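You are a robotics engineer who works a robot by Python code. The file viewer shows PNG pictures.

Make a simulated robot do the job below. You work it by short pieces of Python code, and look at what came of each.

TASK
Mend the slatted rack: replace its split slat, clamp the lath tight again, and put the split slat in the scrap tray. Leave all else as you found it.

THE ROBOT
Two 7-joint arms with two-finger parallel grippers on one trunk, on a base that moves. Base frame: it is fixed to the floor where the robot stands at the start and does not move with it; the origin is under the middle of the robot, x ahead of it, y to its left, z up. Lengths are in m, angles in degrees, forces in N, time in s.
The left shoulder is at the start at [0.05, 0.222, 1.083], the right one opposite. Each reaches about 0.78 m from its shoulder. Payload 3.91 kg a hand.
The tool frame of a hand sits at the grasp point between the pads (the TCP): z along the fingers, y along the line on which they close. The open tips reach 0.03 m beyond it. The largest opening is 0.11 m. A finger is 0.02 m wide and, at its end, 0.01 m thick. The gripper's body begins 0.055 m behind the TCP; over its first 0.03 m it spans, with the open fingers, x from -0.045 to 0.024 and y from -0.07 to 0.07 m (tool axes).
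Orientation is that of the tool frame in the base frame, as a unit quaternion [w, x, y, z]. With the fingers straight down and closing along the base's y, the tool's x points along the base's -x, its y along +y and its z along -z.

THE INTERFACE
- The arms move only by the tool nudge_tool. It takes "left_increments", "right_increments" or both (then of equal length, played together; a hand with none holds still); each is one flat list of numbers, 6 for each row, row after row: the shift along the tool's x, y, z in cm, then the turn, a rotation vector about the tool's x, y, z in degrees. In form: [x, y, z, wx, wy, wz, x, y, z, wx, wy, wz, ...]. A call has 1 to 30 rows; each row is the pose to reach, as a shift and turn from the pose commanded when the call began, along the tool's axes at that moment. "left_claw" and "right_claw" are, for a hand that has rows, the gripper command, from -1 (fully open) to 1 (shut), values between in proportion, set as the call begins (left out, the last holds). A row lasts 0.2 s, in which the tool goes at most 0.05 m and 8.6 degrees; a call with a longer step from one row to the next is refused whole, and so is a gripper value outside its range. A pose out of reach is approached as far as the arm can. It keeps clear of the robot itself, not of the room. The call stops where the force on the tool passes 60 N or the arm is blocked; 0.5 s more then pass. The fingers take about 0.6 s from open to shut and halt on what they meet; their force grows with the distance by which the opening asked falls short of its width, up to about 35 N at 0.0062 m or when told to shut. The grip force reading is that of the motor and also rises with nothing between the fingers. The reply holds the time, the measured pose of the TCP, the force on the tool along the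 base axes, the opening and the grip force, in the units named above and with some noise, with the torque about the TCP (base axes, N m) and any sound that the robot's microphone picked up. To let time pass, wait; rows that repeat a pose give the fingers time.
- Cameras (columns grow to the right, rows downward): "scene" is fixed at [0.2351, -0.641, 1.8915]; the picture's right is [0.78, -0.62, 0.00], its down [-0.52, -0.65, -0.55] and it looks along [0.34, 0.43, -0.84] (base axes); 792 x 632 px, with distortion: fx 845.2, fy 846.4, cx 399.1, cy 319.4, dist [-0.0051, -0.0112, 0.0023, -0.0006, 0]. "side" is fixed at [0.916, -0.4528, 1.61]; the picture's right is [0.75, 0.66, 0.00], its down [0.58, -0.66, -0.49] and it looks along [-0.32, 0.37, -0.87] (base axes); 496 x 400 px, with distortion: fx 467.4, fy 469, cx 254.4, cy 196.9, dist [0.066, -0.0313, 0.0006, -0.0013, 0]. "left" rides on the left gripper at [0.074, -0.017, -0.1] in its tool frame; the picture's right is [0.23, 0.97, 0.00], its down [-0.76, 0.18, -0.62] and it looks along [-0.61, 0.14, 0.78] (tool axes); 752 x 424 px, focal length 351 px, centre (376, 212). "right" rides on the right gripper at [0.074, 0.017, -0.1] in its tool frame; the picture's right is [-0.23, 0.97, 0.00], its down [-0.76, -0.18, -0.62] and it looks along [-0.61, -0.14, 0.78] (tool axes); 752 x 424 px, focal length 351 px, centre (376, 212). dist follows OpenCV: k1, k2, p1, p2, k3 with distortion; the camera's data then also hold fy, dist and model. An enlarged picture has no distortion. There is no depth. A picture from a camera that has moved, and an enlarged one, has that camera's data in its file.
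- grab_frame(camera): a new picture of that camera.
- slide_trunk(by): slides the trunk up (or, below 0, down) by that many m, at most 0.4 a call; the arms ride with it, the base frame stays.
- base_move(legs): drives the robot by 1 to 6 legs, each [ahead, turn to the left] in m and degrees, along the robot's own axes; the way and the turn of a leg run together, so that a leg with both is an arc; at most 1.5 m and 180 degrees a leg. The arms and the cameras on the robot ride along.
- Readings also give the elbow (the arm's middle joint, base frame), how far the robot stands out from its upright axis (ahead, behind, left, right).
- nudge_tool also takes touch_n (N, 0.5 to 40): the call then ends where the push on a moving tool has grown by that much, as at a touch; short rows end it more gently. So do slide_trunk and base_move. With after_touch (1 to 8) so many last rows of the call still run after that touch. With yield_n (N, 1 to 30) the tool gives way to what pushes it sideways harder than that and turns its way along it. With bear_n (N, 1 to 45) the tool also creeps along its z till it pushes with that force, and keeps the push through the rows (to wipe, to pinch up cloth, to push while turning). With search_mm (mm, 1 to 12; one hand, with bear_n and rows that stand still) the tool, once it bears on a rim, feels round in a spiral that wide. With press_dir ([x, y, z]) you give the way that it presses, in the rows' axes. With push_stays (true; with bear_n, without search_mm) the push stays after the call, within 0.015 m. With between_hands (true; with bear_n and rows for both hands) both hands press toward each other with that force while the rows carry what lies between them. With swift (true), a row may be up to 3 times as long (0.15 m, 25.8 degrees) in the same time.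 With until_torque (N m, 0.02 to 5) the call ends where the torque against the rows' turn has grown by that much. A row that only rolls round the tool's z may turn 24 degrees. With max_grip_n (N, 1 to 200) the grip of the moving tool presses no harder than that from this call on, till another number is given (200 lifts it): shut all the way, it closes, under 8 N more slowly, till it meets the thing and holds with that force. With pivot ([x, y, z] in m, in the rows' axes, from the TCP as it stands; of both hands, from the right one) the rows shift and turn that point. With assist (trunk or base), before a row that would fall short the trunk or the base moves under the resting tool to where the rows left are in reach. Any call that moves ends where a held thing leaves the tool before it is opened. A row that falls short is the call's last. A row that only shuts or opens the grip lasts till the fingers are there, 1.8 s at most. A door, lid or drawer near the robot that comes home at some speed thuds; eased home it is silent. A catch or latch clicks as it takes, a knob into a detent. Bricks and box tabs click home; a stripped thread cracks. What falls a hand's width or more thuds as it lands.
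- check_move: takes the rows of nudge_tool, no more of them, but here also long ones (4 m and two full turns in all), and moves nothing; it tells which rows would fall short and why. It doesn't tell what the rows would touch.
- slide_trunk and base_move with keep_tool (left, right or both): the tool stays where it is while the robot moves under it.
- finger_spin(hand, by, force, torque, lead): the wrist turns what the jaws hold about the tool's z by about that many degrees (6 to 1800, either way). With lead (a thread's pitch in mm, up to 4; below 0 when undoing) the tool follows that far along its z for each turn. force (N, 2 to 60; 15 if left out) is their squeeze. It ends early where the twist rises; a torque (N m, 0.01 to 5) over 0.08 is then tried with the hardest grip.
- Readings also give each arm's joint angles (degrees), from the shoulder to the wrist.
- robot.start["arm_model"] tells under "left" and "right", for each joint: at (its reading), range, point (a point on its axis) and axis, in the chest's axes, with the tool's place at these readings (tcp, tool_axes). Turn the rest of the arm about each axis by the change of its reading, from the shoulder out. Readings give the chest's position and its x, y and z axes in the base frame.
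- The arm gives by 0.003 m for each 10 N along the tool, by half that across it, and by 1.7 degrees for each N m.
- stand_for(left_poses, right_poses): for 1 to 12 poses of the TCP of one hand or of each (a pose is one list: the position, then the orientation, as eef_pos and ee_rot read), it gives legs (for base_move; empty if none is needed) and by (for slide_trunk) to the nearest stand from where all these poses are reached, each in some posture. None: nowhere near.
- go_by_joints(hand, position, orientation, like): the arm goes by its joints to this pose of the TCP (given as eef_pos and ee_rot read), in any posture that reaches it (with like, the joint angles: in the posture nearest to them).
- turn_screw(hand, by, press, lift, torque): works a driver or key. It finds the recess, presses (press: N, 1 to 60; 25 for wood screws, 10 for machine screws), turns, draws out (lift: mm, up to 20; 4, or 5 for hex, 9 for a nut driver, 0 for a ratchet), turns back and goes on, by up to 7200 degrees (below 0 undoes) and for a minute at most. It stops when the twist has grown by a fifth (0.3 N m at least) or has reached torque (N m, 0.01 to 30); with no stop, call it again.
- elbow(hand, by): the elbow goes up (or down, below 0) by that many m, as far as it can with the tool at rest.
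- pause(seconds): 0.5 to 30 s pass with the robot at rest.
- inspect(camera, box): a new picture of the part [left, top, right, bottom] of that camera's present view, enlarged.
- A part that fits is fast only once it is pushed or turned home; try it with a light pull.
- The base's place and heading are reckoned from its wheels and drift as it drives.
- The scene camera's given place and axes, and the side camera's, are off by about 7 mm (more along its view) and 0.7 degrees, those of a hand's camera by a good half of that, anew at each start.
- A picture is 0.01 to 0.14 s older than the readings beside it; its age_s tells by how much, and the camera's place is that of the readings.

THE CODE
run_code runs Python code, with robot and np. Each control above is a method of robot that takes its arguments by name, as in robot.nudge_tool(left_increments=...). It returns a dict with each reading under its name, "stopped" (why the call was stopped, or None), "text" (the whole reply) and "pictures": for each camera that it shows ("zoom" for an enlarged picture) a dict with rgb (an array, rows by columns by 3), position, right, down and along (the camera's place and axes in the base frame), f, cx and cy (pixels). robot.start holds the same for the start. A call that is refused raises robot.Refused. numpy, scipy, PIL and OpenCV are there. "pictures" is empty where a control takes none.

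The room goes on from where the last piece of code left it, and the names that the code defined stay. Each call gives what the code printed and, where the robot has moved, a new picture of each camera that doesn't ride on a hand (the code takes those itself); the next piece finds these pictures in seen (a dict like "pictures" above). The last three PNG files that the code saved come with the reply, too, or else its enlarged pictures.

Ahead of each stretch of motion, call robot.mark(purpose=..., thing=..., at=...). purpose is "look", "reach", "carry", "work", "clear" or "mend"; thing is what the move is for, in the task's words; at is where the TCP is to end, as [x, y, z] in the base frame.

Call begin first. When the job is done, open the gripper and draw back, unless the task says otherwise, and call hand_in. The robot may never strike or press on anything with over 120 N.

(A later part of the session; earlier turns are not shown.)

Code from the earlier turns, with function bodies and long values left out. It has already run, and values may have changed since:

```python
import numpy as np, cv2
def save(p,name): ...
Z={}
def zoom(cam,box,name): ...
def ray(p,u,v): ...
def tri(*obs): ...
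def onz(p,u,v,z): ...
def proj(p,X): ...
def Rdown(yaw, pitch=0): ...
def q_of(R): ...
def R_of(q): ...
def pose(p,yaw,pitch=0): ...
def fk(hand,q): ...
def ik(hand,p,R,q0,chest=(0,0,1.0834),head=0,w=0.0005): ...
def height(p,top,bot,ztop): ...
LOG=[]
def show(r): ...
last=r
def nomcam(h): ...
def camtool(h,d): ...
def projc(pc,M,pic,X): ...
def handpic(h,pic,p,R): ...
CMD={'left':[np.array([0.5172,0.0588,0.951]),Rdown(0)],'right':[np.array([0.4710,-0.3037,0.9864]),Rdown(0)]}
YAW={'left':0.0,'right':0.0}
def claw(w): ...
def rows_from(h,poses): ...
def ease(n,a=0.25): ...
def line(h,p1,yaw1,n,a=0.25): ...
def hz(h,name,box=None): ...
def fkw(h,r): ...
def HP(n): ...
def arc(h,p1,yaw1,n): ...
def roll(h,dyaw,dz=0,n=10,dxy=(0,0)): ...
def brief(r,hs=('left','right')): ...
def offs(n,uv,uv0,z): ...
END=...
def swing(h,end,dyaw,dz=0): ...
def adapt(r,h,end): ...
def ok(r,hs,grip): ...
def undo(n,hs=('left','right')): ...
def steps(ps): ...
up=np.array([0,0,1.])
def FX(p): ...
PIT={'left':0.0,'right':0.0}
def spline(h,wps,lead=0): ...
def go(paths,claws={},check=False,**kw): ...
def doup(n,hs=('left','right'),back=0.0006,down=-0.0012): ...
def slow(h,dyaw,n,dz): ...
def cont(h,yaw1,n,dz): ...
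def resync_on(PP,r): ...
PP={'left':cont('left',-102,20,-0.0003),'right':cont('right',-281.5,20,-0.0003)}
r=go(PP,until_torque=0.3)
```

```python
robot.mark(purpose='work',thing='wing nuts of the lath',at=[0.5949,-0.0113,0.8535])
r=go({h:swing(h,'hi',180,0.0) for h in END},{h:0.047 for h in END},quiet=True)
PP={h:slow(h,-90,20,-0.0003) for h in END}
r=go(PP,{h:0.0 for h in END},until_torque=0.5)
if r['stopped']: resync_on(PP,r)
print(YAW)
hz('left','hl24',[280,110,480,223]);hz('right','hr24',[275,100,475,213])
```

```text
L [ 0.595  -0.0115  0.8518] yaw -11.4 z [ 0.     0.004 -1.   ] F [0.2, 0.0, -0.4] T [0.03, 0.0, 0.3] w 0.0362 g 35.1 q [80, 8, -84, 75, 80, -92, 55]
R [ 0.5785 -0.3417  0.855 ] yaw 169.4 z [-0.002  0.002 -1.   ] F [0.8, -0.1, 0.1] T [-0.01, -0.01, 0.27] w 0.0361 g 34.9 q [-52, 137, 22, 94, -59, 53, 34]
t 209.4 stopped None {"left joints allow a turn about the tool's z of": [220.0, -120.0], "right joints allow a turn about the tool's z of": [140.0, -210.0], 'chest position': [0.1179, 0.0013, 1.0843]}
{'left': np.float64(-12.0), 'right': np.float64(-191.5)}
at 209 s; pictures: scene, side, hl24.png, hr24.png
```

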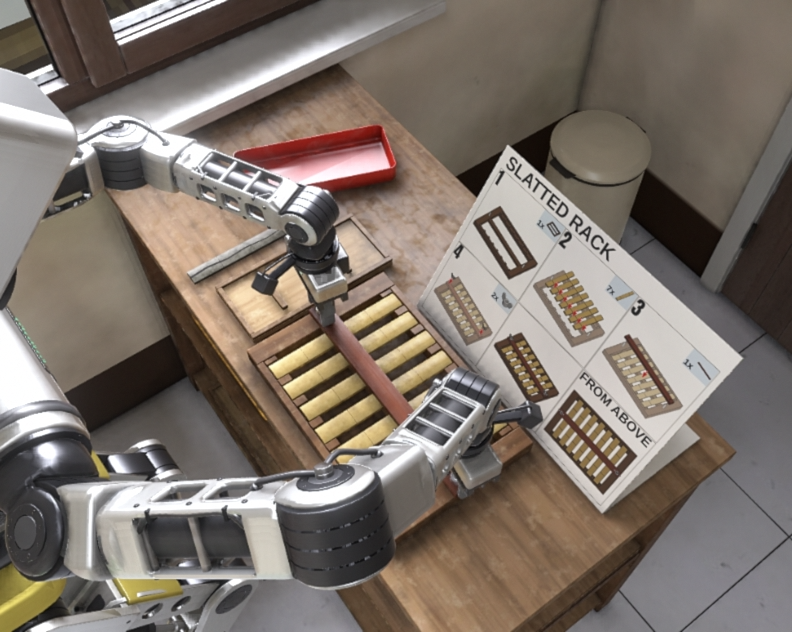

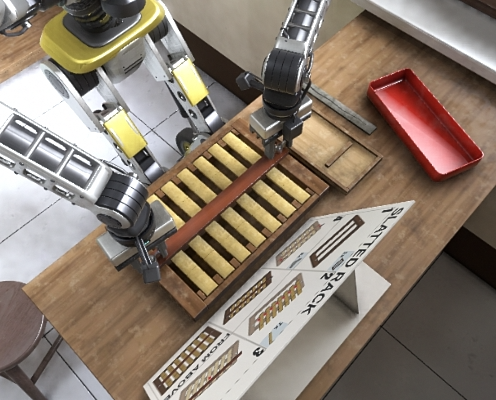

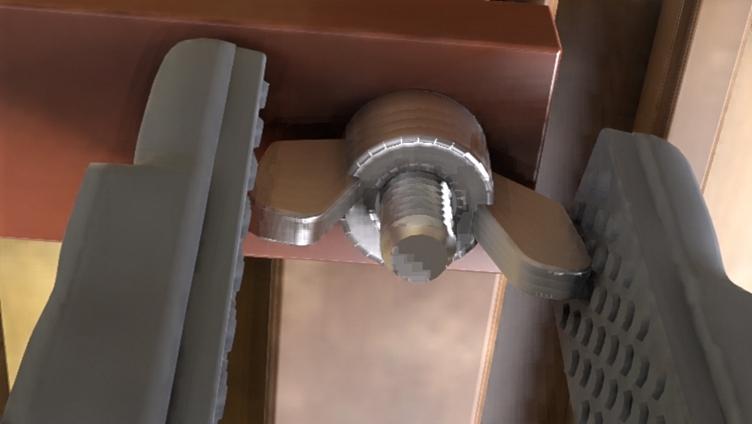

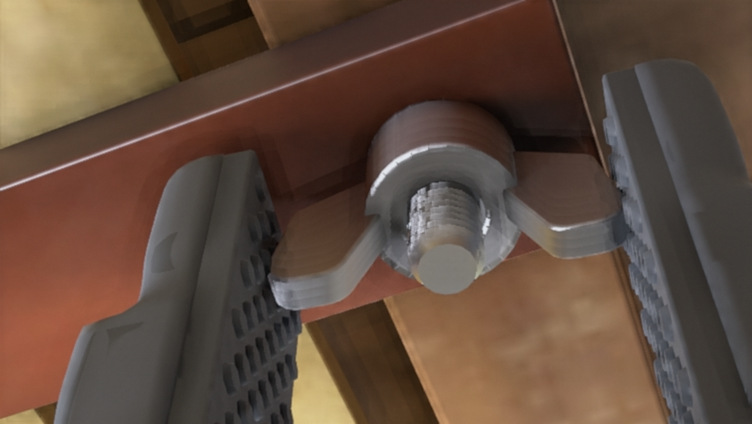

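```python
PP={h:slow(h,-50,11,-0.00015)[1:] for h in END}
PP={h:ps+[ps[-1]]*2 for h,ps in PP.items()}
r=go(PP,until_torque=0.25)
if r['stopped']: resync_on(PP,r)
print(r['text'])
hz('left','hl25',[280,110,480,223]);hz('right','hr25',[275,100,475,213])
```

```text
L [ 0.5947 -0.0117  0.8518] yaw -62.4 z [-0.002  0.001 -1.   ] F [0.2, 0.6, -0.3] T [0.01, 0.01, -0.25] w 0.0322 g 28.5 q [82, 8, -87, 75, 82, -90, 4]
R [ 0.5811 -0.343   0.8537] yaw 118.2 z [ 0.001 -0.003 -1.   ] F [0.0, -1.3, -0.5] T [-0.03, -0.02, -0.16] w 0.0154 g 34.5 q [-52, 138, 20, 94, -58, 52, 84]
t 212.4 stopped None {'left_mean force': [0.09, 0.37, -0.05], 'right_mean force': [0.24, -0.99, 0.87], "left joints allow a turn about the tool's z of": [170.0, -170.0], "right joints allow a turn about the tool's z of": [90.0, -260.0], 'chest position': [0.1188, 0.0003, 1.0869]}
t: 212.4
left_eef_pos: [0.5947, -0.0117, 0.8518]
left_ee_rot: [-0.001, 0.518, 0.855, 0.0]
left_ft_force: [0.2, 0.6, -0.3]
left_mean force: [0.09, 0.37, -0.05]
left_torque: [0.01, 0.01, -0.25]
left_gripper_width: 0.0322
left_finger_force: 28.5
left_joint angles: [81.9, 8.1, -86.8, 75.0, 81.8, -90.1, 4.1]
left_elbow: [0.4609, 0.2445, 1.0435]
right_eef_pos: [0.5811, -0.343, 0.8537]
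right_ee_rot: [0.001, 0.858, -0.513, 0.001]
right_ft_force: [0.0, -1.3, -0.5]
right_mean force: [0.24, -0.99, 0.87]
right_torque: [-0.03, -0.02, -0.16]
right_gripper_width: 0.0154
right_finger_force: 34.5
right_joint angles: [-51.5, 138.1, 20.4, 93.6, -57.6, 52.0, 84.3]
right_elbow: [0.3554, -0.418, 1.2129]
left joints allow a turn about the tool's z of: [170.0, -170.0]
right joints allow a turn about the tool's z of: [90.0, -260.0]
trunk travel left (down, up): [-0.327, 0.156]
robot x, y, heading: [0.1224, 0.0014, -0.2]
stands out: [0.537, 0.293, 0.304, 0.487]
chest position: [0.1188, 0.0003, 1.0869]
chest axes: [[1.0, 0.0, 0.0], [0.0, 1.0, 0.0], [0.0, 0.0, 1.0]]
at 212 s; pictures: scene, side, hl25.png, hr25.png
```

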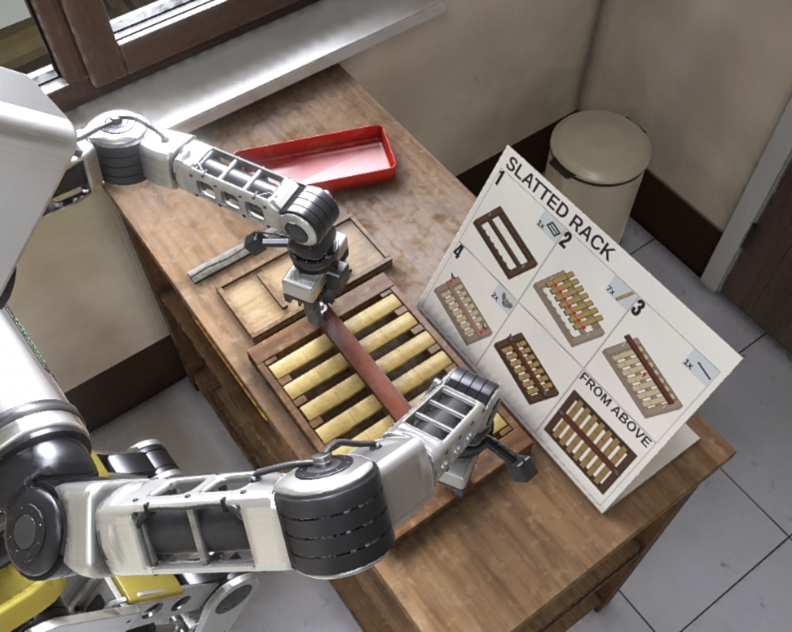

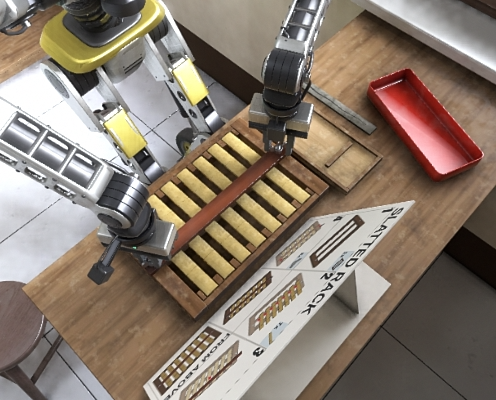

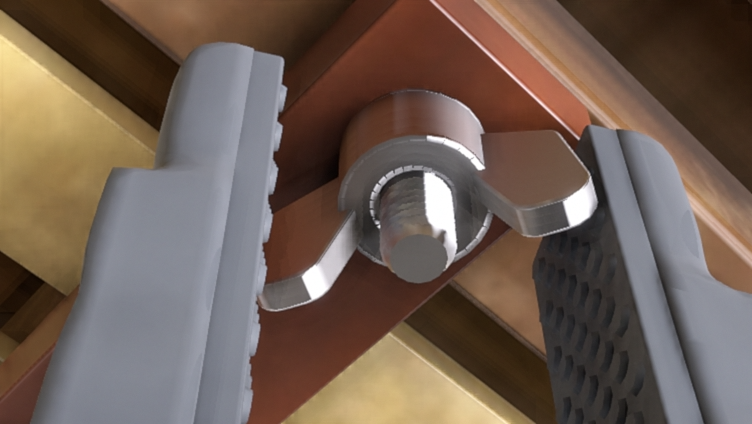

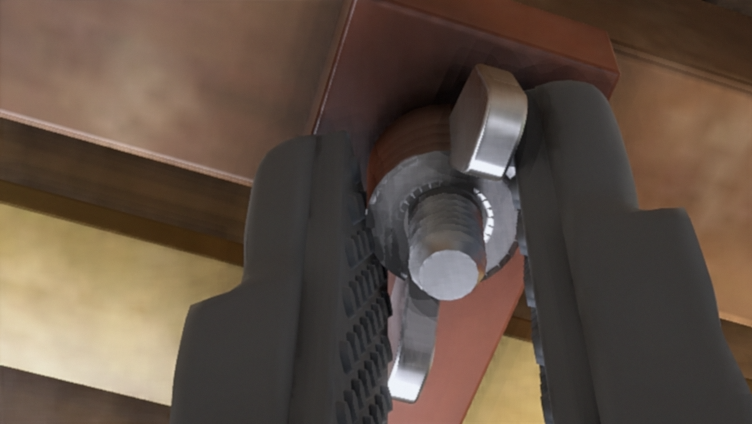

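```python
def wing(n,a,b,z=0.839):
    A=onz(HP(n),*a,z);B=onz(HP(n),*b,z); d=B-A; return (A+B)/2,np.degrees(np.arctan2(-d[0],d[1])),np.linalg.norm(d)
print('L before',wing('hl24',(282,229),(553,283)),'now',wing('hl25',(290,293),(556,217)))
print('R before',wing('hr24',(308,295),(587,241)),'now',wing('hr25',(406,385),(492,158)))
print(YAW)
zoom('scene',[290,280,360,340],'n1j');zoom('side',[245,120,315,180],'s1j');zoom('side',[115,232,185,292],'s2j')
```

```text
L before (array([ 0.5966, -0.0113,  0.839 ]), np.float64(-11.842842086920749), np.float64(0.028755790889084903)) now (array([ 0.596 , -0.0123,  0.839 ]), np.float64(-29.65925033277974), np.float64(0.028570087344858993))
R before (array([ 0.5796, -0.3414,  0.839 ]), np.float64(168.19758750372338), np.float64(0.028728528010594702)) now (array([ 0.5801, -0.3398,  0.839 ]), np.float64(179.1032261479442), np.float64(0.02819550438707587))
{'left': np.float64(-62.0), 'right': np.float64(-241.5)}
at 212 s; pictures: n1j.png, s1j.png, s2j.png
```

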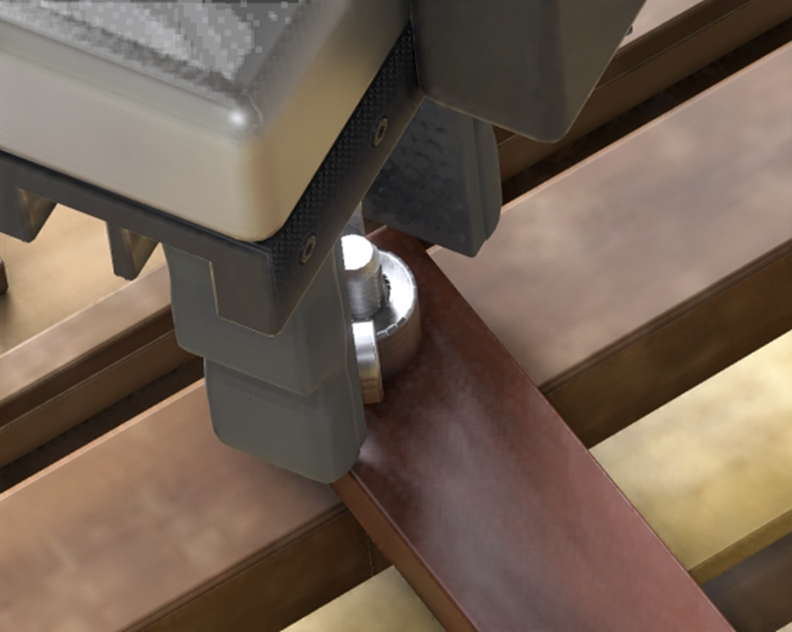

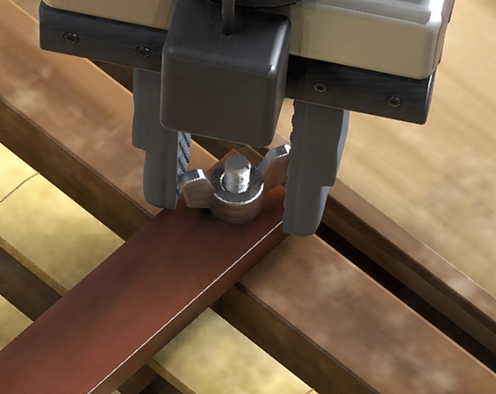

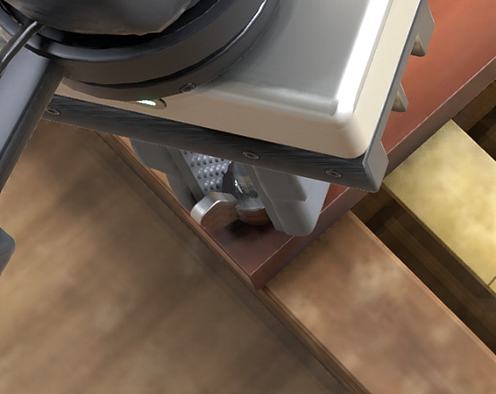

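```python
robot.mark(purpose='mend',thing='wing nuts of the lath',at=[0.5952,-0.0115,0.8535])
def to(h,xy,z,yaw,n):
    p0=CMD[h][0].copy(); y0=YAW[h]; p1=np.r_[xy,z]
    return [(p0,y0)]+[(p0+(p1-p0)*s,y0+(yaw-y0)*s) for s in ease(n,0.2)]
print(CMD['left'][0],CMD['right'][0],END)
r=go({'left':to('left',[0.5952,-0.0114],0.8536,-138,8),'right':to('right',[0.5802,-0.3424],0.854,-109,8)},{'left':0.047,'right':0.047})
hz('left','hl26',[280,110,480,223]);hz('right','hr26',[275,100,475,213])
```

```text
[ 0.5951 -0.0113  0.8534] [ 0.5804 -0.342   0.8547] {'left': {'lo': array([ 0.5952, -0.0112]), 'hi': array([ 0.5949, -0.0114])}, 'right': {'lo': array([ 0.5806, -0.3417]), 'hi': array([ 0.5802, -0.3425])}}
L [ 0.5948 -0.0116  0.8517] yaw -138.2 z [ 0.     0.004 -1.   ] F [-0.4, 0.1, 0.1] T [0.0, -0.03, 0.01] w 0.0469 g 0.1 q [84, 8, -89, 75, 84, -89, -71]
R [ 0.58   -0.3425  0.8527] yaw -108.8 z [ 0.002 -0.006 -1.   ] F [0.9, 0.0, 0.0] T [0.02, 0.0, 0.01] w 0.0473 g 0.1 q [-57, 130, 33, 94, -69, 61, -44]
t 214.9 stopped None {"left joints allow a turn about the tool's z of": [100.0, -240.0], "right joints allow a turn about the tool's z of": [230.0, -130.0], 'chest position': [0.1182, 0.0008, 1.0843]}
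at 215 s; pictures: scene, side, hl26.png, hr26.png
```

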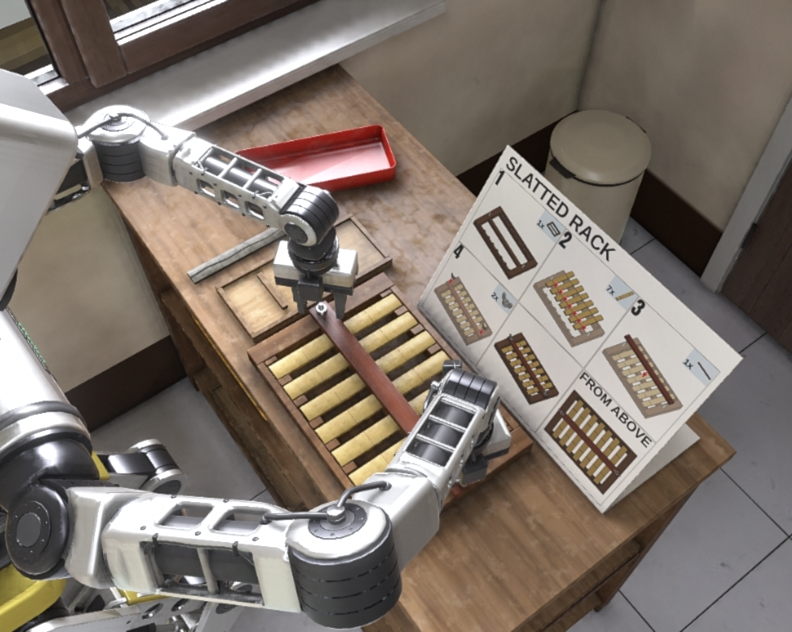

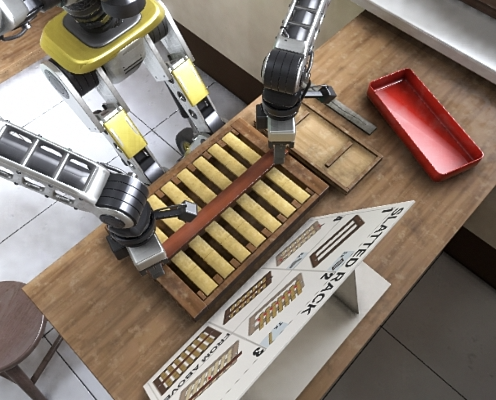

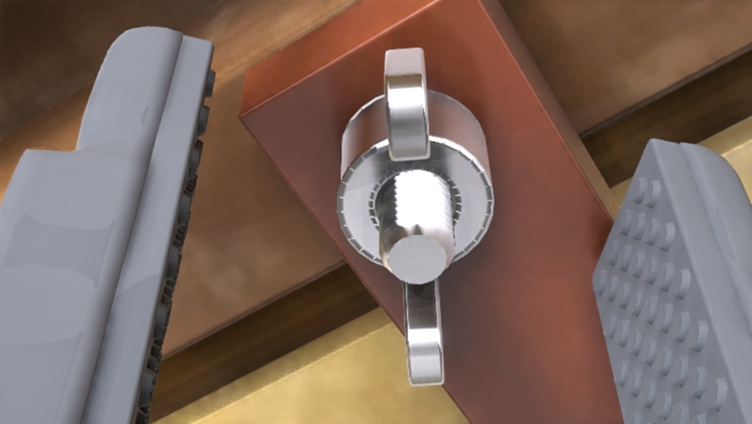

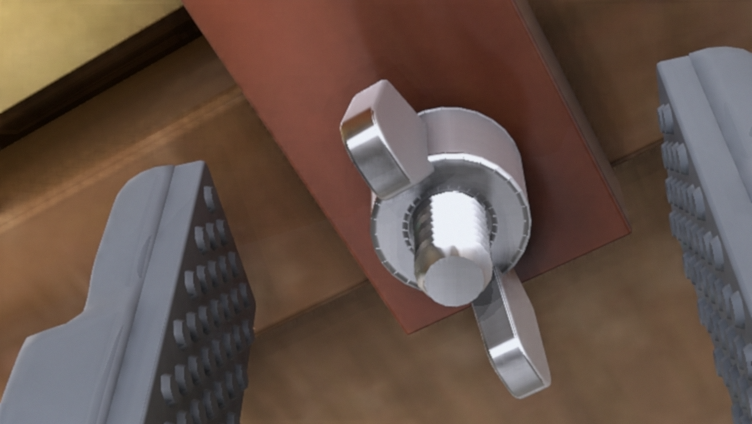

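```python
print('L',wing('hl26',(407,112),(425,366)),'R',wing('hr26',(371,152),(518,374)))
robot.mark(purpose='work',thing='wing nuts of the lath',at=[0.5952,-0.0114,0.8535])
def fin(h,xy,dyaw,n):
    p=np.r_[xy,CMD[h][0][2]]; y0=YAW[h]
    return [(p,y0)]*3+[(p-up*0.0002*s,y0+dyaw*s) for s in ease(n,0.12)]
PP={'left':fin('left',[0.5952,-0.0114],-50,16),'right':fin('right',[0.5809,-0.3428],-78,16)}
r=go(PP,{'left':0.0,'right':0.0},until_torque=0.45)
if r['stopped']: resync_on(PP,r)
print(YAW)
hz('left','hl27',[280,110,480,223]);hz('right','hr27',[275,100,475,213])
```

```text
L (array([ 0.5945, -0.0117,  0.839 ]), np.float64(150.18498943002118), np.float64(0.03072477749877223)) R (array([ 0.5798, -0.343 ,  0.839 ]), np.float64(178.61491228841902), np.float64(0.030348983135599493))
STOPPED; resync left
STOPPED; resync right
L [ 0.5969 -0.013   0.8519] yaw -168.2 z [ 0.    -0.002 -1.   ] F [0.0, 0.2, -0.1] T [0.03, 0.01, 0.0] w 0.0149 g 35.1 q [84, 8, -89, 75, 84, -89, -101]
R [ 0.5811 -0.3429  0.8528] yaw -156.0 z [-0.006  0.001 -1.   ] F [0.6, -0.2, -0.3] T [0.03, 0.01, -0.07] w 0.0149 g 35.3 q [-55, 133, 28, 93, -64, 58, 2]
t 219.8 stopped stopped in row 14 (left hand): the torque grew by the amount asked; the commanded pose is now the measured one {"left joints allow a turn about the tool's z of": [70.0, -280.0], "right joints allow a turn about the tool's z of": [180.0, -170.0], 'chest position': [0.1182, 0.0008, 1.0848], 'stopped in row 14 (left hand)': 'the torque grew by the amount asked; the commanded pose is now the measured one'}
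{'left': np.float64(-168.1798476180318), 'right': np.float64(-155.98708405835595)}
at 220 s; pictures: scene, side, hl27.png, hr27.png
```

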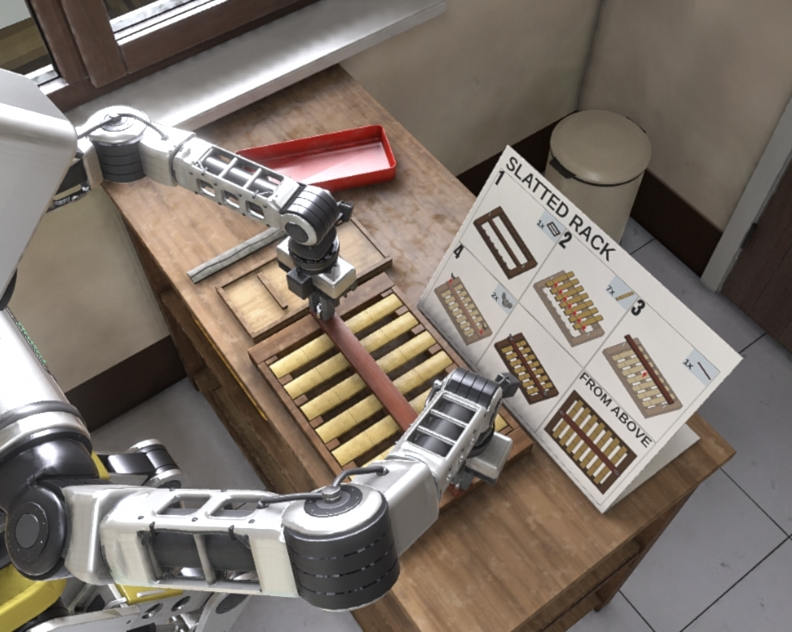

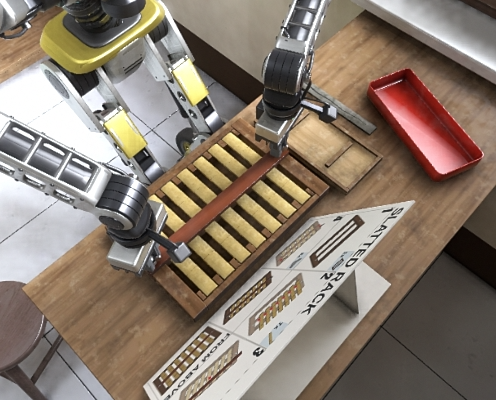

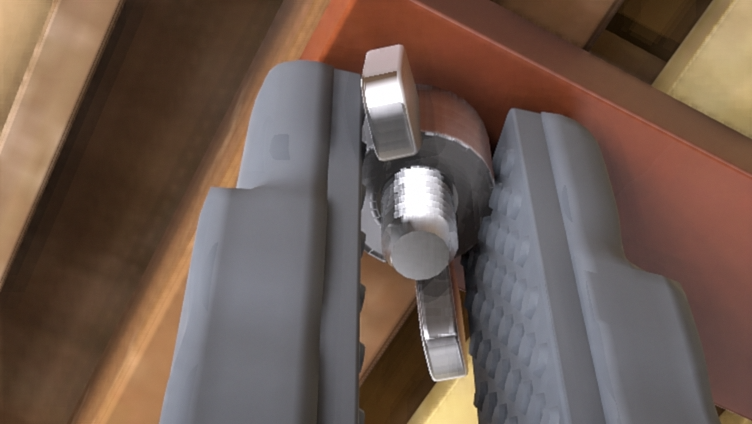

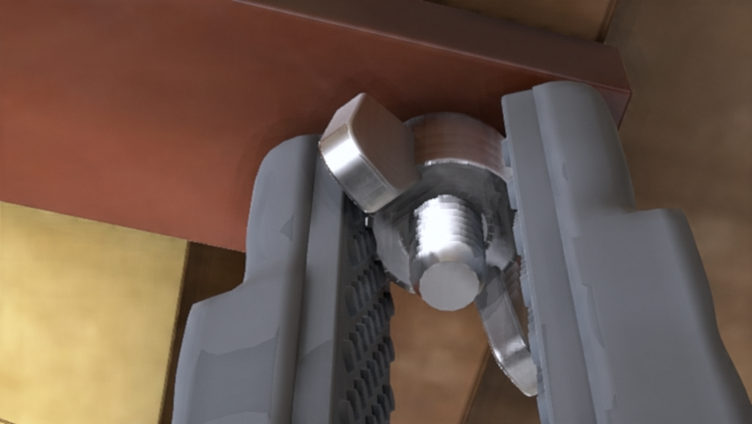

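```python
print('L',wing('hl27',(388,112),(447,360)),'R',wing('hr27',(352,168),(520,378)))
for h in ['left','right']:
    CMD[h]=[np.array(last[h+'_eef_pos']),Rdown(YAW[h])]; PIT[h]=0.0
robot.mark(purpose='work',thing='wing nuts of the lath',at=list(CMD['right'][0]))
p=CMD['right'][0].copy(); y0=YAW['right']
PP={'right':[(p,y0-24*s) for s in ease(9,0.15)]}
r=go(PP,until_torque=0.5)
hz('right','hr28',[275,100,475,213])
print(YAW)
```

```text
L (array([ 0.595 , -0.0114,  0.839 ]), np.float64(127.9839764591278), np.float64(0.030507782237424893)) R (array([ 0.579 , -0.3423,  0.839 ]), np.float64(136.05967098062683), np.float64(0.03048235860652218))
STOPPED; resync right
L [ 0.5972 -0.0131  0.8519] yaw -167.9 z [ 0.    -0.002 -1.   ] F [0.1, -0.5, 0.9] T [0.0, -0.01, 0.07] w 0.0148 g 34.8 q [84, 8, -89, 75, 84, -89, -101]
R [ 0.5801 -0.3443  0.8519] yaw -176.8 z [-0.002 -0.    -1.   ] F [-0.6, -0.9, -0.1] T [-0.01, -0.02, 0.01] w 0.0151 g 35.0 q [-53, 135, 25, 93, -62, 55, 21]
t 222.8 stopped stopped in row 9 (right hand): the torque grew by the amount asked; the commanded pose is now the measured one {"right joints allow a turn about the tool's z of": [160.0, -200.0], 'chest position': [0.1182, 0.0007, 1.0848], 'stopped in row 9 (right hand)': 'the torque grew by the amount asked; the commanded pose is now the measured one'}
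{'left': np.float64(-168.1798476180318), 'right': np.float64(-176.79227766122548)}
at 223 s; pictures: scene, side, hr28.png
```

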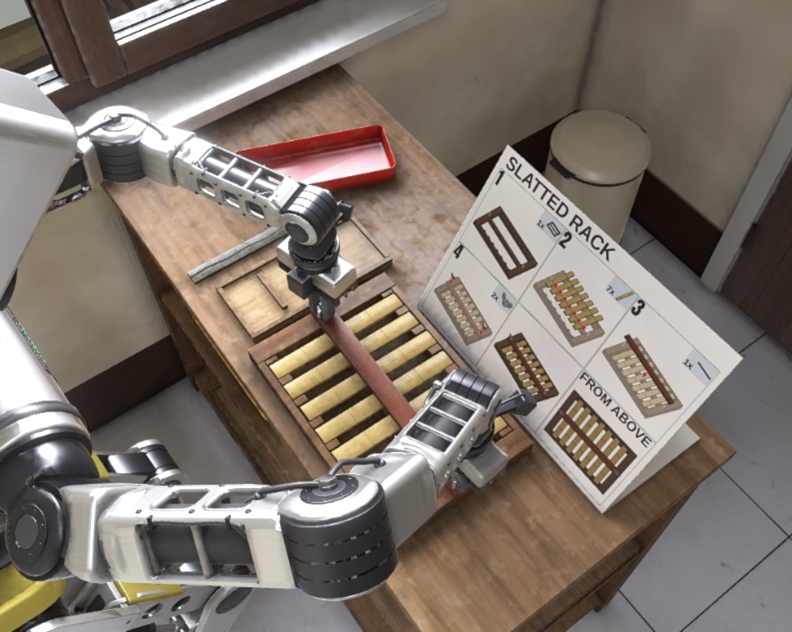

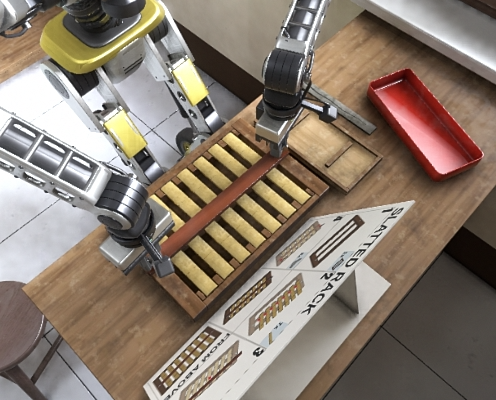

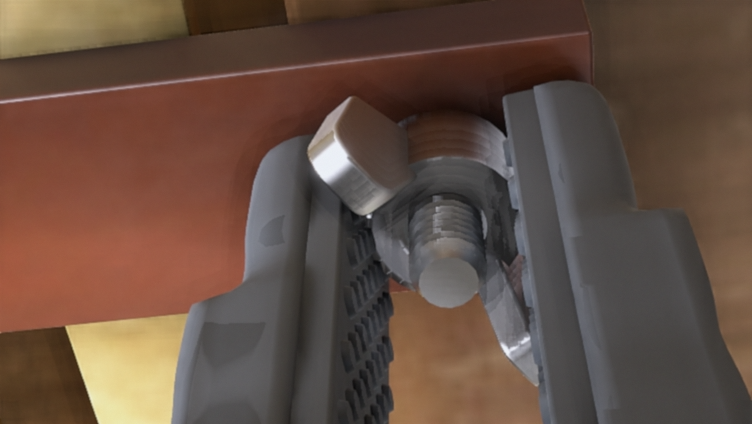

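```python
for h in ['left','right']:
    CMD[h]=[np.array(last[h+'_eef_pos']),Rdown(YAW[h])]; PIT[h]=0.0
print([ (r_['t'],k,v) for r_ in LOG for k,v in r_.items() if 'sound' in k.lower() or 'heard' in k.lower() or 'microph' in k.lower()])
zoom('side',[285,65,385,145],'pk_s');zoom('scene',[175,195,325,290],'pk_c')
```

```text
[]
at 223 s; pictures: pk_s.png, pk_c.png
```

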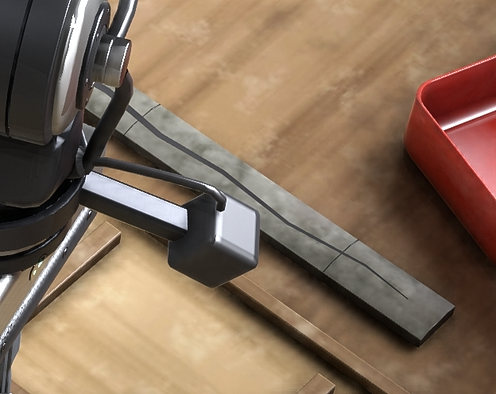

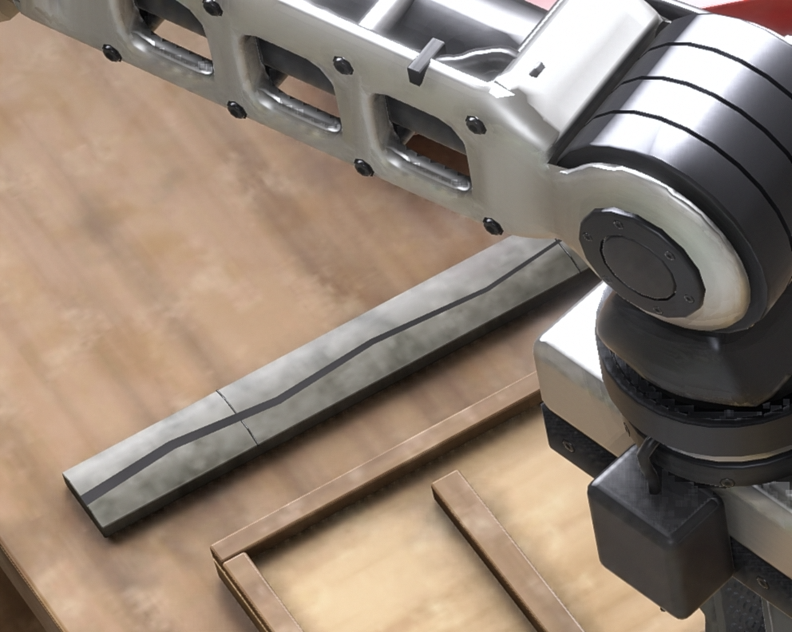

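```python
a=tri((FX(Z['pk_c']),217,390),(FX(Z['pk_s']),160,104));b=tri((FX(Z['pk_c']),257,444),(FX(Z['pk_s']),125,133));print(a,b)
zz=(a[0][2]+b[0][2])/2
n0=(onz(FX(Z['pk_c']),63,474,zz)+onz(FX(Z['pk_c']),103,529,zz))/2; f0=(onz(FX(Z['pk_s']),455,306,zz)+onz(FX(Z['pk_s']),419,341,zz))/2
print(n0,f0,np.linalg.norm(f0-n0),np.degrees(np.arctan2(*(f0-n0)[1::-1])))
sy=np.degrees(np.arctan2(*(f0-n0)[1::-1])); ud=(f0-n0)/np.linalg.norm(f0-n0)
GP=n0+ud*0.062; print(GP)
l0=CMD['left'][0]; r0=CMD['right'][0]; yl=YAW['left']; yr=YAW['right']
PL=spline('left',[(4,[l0[0],l0[1],0.885],yl+10),(8,[0.592,0.005,0.903],yl+40),(18,[0.556,0.15,0.893],yl+118),(23,[GP[0],GP[1],0.860],yl+154),(27,[GP[0],GP[1],0.835],sy)],lead=1)
PR=spline('right',[(4,[r0[0],r0[1],0.885],yr),(9,[0.565,-0.348,0.93],yr),(20,[0.44,-0.37,0.975],yr),(27,[0.44,-0.37,0.975],yr)],lead=1)
print(steps(PL),steps(PR))
c=go({'left':PL,'right':PR},check=True)
if c['text'].startswith('every row') and steps(PL)[1]<8.6:
    robot.mark(purpose='reach',thing='split slat',at=[float(GP[0]),float(GP[1]),0.835])
    r=go({'left':PL,'right':PR},{'left':0.042,'right':0.11})
    hz('left','hl29',[230,0,590,203])
```

```text
(array([0.5341, 0.2057, 0.7876]), [0.0008, 0.0008]) (array([0.5328, 0.1807, 0.7875]), [0.0004, 0.0004])
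[0.4795 0.1957 0.7875] [0.7035 0.184  0.7875] 0.22425310916097316 -2.995275037302255
[0.5414 0.1924 0.7875]
(np.float64(0.01815127613449069), np.float64(8.664018854748605)) (np.float64(0.016884959564163752), np.float64(0.0))
every row is in reach
at 223 s; pictures: scene, side
```

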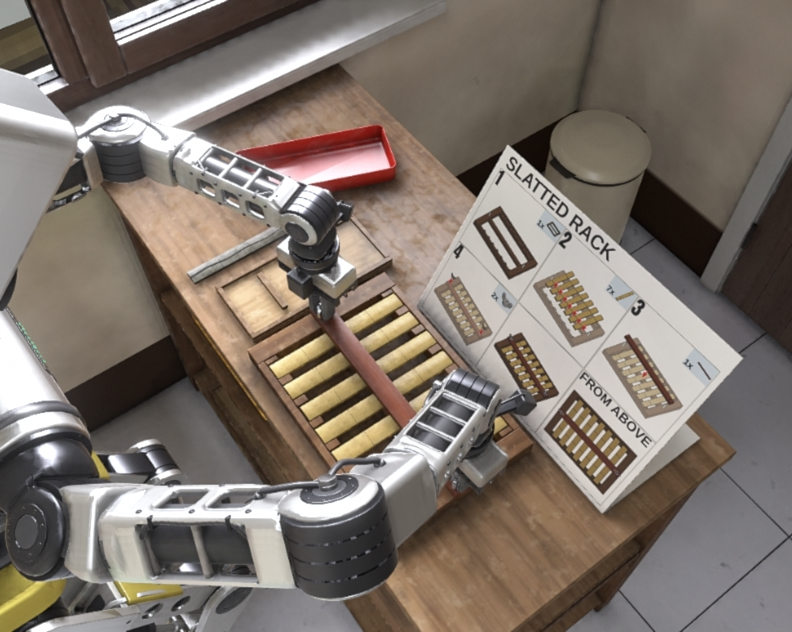

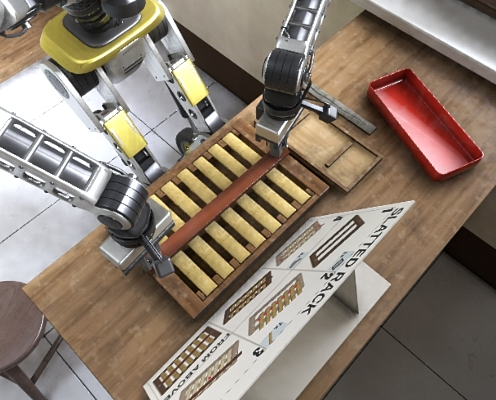

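```python
PL=spline('left',[(4,[l0[0],l0[1],0.885],yl+8),(8,[0.592,0.005,0.903],yl+36),(19,[0.556,0.15,0.893],yl+116),(25,[GP[0],GP[1],0.858],yl+156),(29,[GP[0],GP[1],0.835],sy)],lead=1)
PR=spline('right',[(4,[r0[0],r0[1],0.885],yr),(9,[0.565,-0.348,0.93],yr),(20,[0.44,-0.37,0.975],yr),(29,[0.44,-0.37,0.975],yr)],lead=1)
print(steps(PL),steps(PR))
robot.mark(purpose='reach',thing='split slat',at=[float(GP[0]),float(GP[1]),0.835])
r=go({'left':PL,'right':PR},{'left':0.044,'right':0.11})
zoom('scene',[420,445,495,505],'n2k');zoom('scene',[290,280,360,340],'n1k');hz('left','hl29',[230,0,590,203])
```

```text
(np.float64(0.016418125693410876), np.float64(8.208239251105454)) (np.float64(0.016884959564163752), np.float64(0.0))
L [0.5388 0.194  0.835 ] yaw -2.9 z [ 0.002  0.002 -1.   ] F [-0.3, 0.0, 0.6] T [0.0, 0.0, 0.03] w 0.0438 g 0.0 q [77, 48, -84, 108, 80, -88, 57]
R [ 0.4412 -0.3693  0.9757] yaw -176.8 z [ 0.  0. -1.] F [-0.3, -0.4, 0.9] T [-0.02, 0.01, -0.02] w 0.1098 g 0.0 q [3, 113, 2, 122, -68, 82, 27]
t 229.8 stopped None {"left joints allow a turn about the tool's z of": [230.0, -110.0], "right joints allow a turn about the tool's z of": [160.0, -200.0], 'chest position': [0.1182, 0.0007, 1.0845]}
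at 230 s; pictures: scene, side, n2k.png, n1k.png, hl29.png
```

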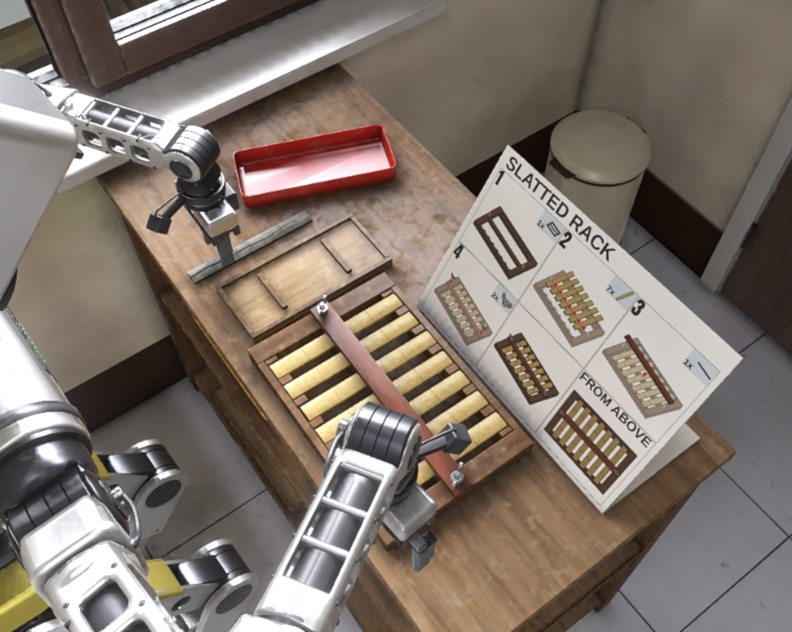

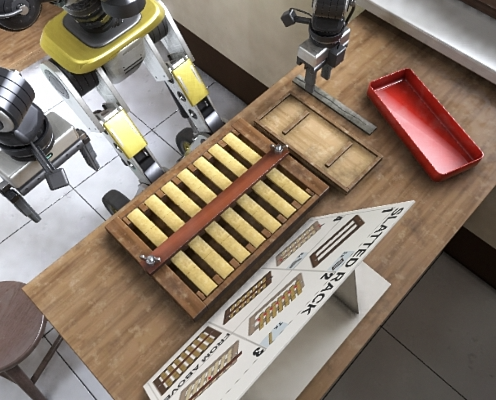

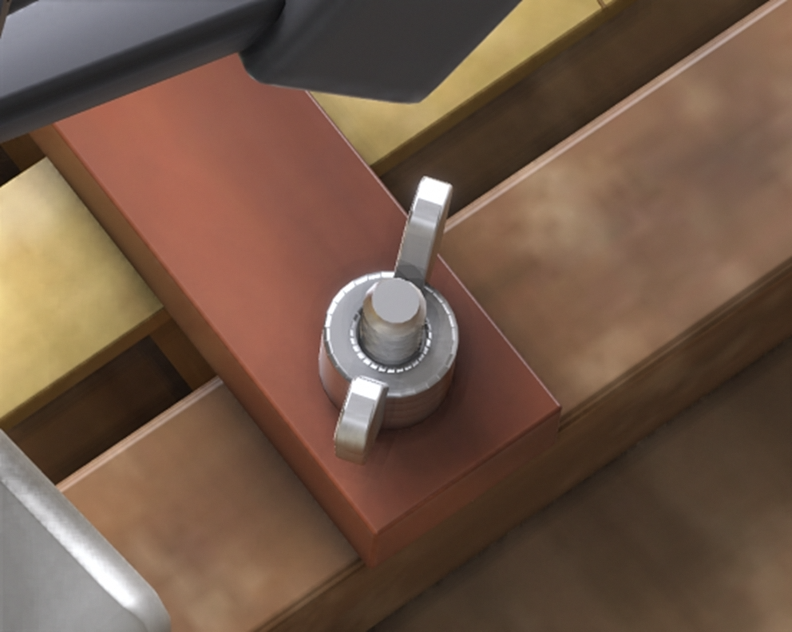

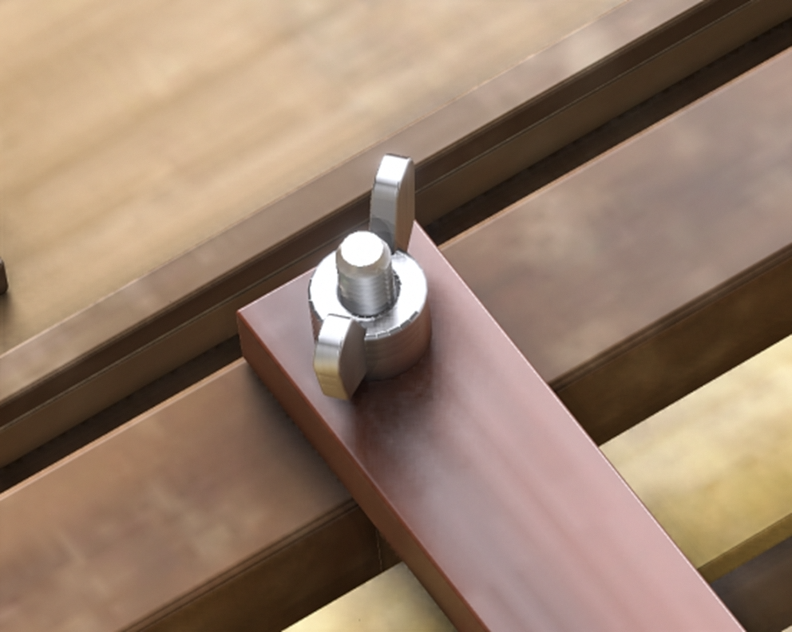

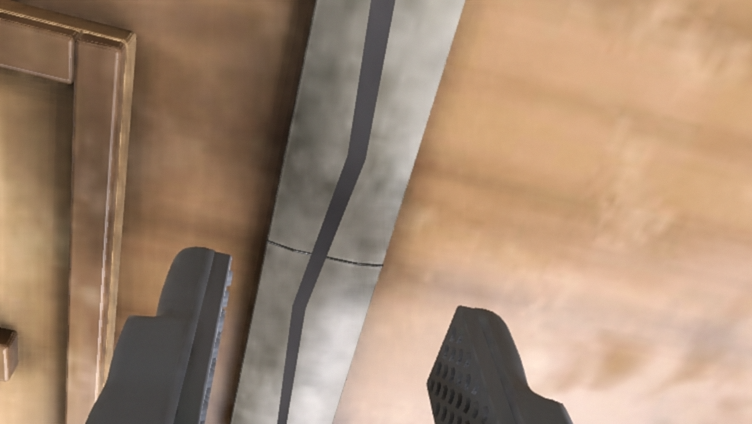

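```python
P=HP('hl29'); a=onz(P,268,241,0.786); b=onz(P,383,265,0.786); m=(a+b)/2; print(m,np.linalg.norm(a-b))
g=m+ud*0.008; print(g)
robot.mark(purpose='reach',thing='split slat',at=[float(g[0]),float(g[1]),0.8115])
r=go({'left':spline('left',[(3,[g[0],g[1],0.824],sy),(7,[g[0],g[1],0.8113],sy)])},{'left':0.036},touch_n=2.5)
if r['stopped']: CMD['left']=[np.array([g[0],g[1],r['left_eef_pos'][2]]),Rdown(sy)]; YAW['left']=sy; PIT['left']=0.0
r=go({'left':[(CMD['left'][0].copy(),sy,0)]*2},{'left':0.0})
hz('left','hl30',[250,70,510,217])
```

```text
[0.5355 0.1896 0.786 ] 0.025348121452489134
[0.5435 0.1892 0.786 ]
L [0.5421 0.1916 0.8109] yaw -2.9 z [ 0.002  0.002 -1.   ] F [-0.8, 0.6, -1.0] T [0.01, -0.02, 0.05] w 0.0359 g 0.0 q [74, 47, -86, 106, 78, -86, 56]
R [ 0.4413 -0.3693  0.9757] yaw -176.8 z [ 0.  0. -1.] F [-0.7, -0.1, -0.4] T [0.0, 0.02, -0.02] w 0.1098 g 0.1 q [3, 113, 2, 122, -68, 82, 27]
t 231.6 stopped None {"left joints allow a turn about the tool's z of": [230.0, -120.0], 'chest position': [0.1182, 0.0007, 1.0845]}
L [0.5421 0.1916 0.8108] yaw -2.9 z [ 0.002  0.002 -1.   ] F [-1.0, -0.1, 0.1] T [-0.02, 0.02, -0.01] w 0.0248 g 35.2 q [74, 47, -86, 106, 78, -86, 56]
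R [ 0.4413 -0.3693  0.9757] yaw -176.8 z [ 0.  0. -1.] F [-0.4, 0.2, -0.9] T [0.04, -0.01, 0.0] w 0.1098 g 0.1 q [3, 113, 2, 122, -68, 82, 27]
t 232.3 stopped None {'left_mean force': [-0.07, 0.08, -0.22], 'right_mean force': [-0.16, -0.11, 0.18], "left joints allow a turn about the tool's z of": [230.0, -120.0], 'chest position': [0.1182, 0.0007, 1.0845]}
at 232 s; pictures: scene, side, hl30.png
```

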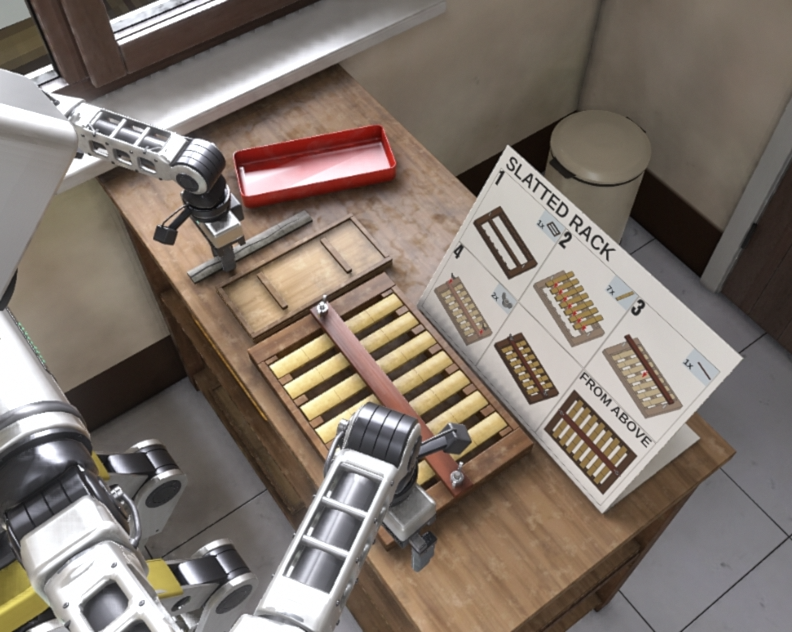

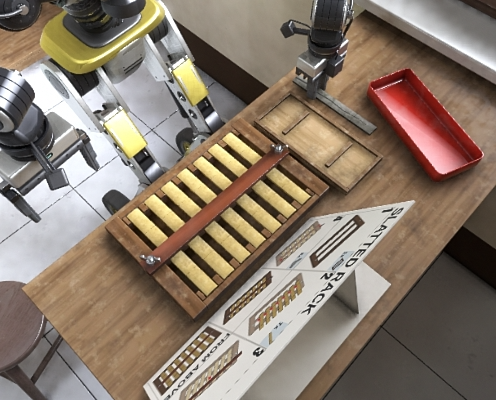

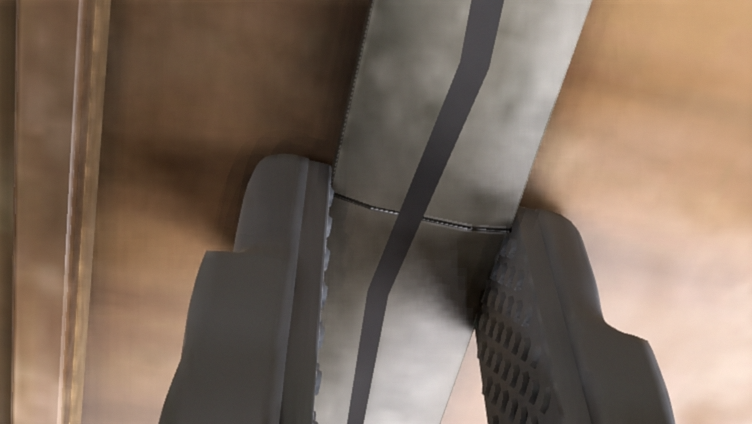

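```python
c0=CMD['left'][0].copy(); T=np.array([0.727,0.2765])
PL=spline('left',[(5,[c0[0]+0.002,c0[1],0.862],sy),(9,[0.585,0.21,0.888],-8),(16,[0.712,0.271,0.885],-22),(20,[T[0],T[1],0.863],-23.8)])
print(steps(PL))
c=go({'left':PL+[(np.r_[T,0.812],-23.8,0)]},check=True)
if c['text'].startswith('every row'):
    robot.mark(purpose='carry',thing='split slat',at=[0.727,0.2765,0.814])
    r=go({'left':PL})
    zoom('side',[350,55,496,195],'t_s2');zoom('scene',[215,100,415,230],'t_c2')
```

```text
(np.float64(0.025035451544543452), np.float64(2.446298773373238))
every row is in reach
L [0.7257 0.2793 0.8637] yaw -23.2 z [-0.004  0.003 -1.   ] F [0.8, 0.1, -0.6] T [-0.03, -0.01, 0.01] w 0.0248 g 35.3 q [83, 26, -81, 42, 81, -90, -8]
R [ 0.4413 -0.3693  0.9758] yaw -176.8 z [ 0.  0. -1.] F [-1.3, 0.0, -0.3] T [-0.02, -0.02, -0.01] w 0.1098 g 0.0 q [2, 112, 1, 122, -69, 82, 27]
t 236.7 stopped None {"left joints allow a turn about the tool's z of": [160.0, -180.0], 'chest position': [0.1194, 0.0013, 1.0862]}
at 237 s; pictures: scene, side, t_s2.png, t_c2.png
```

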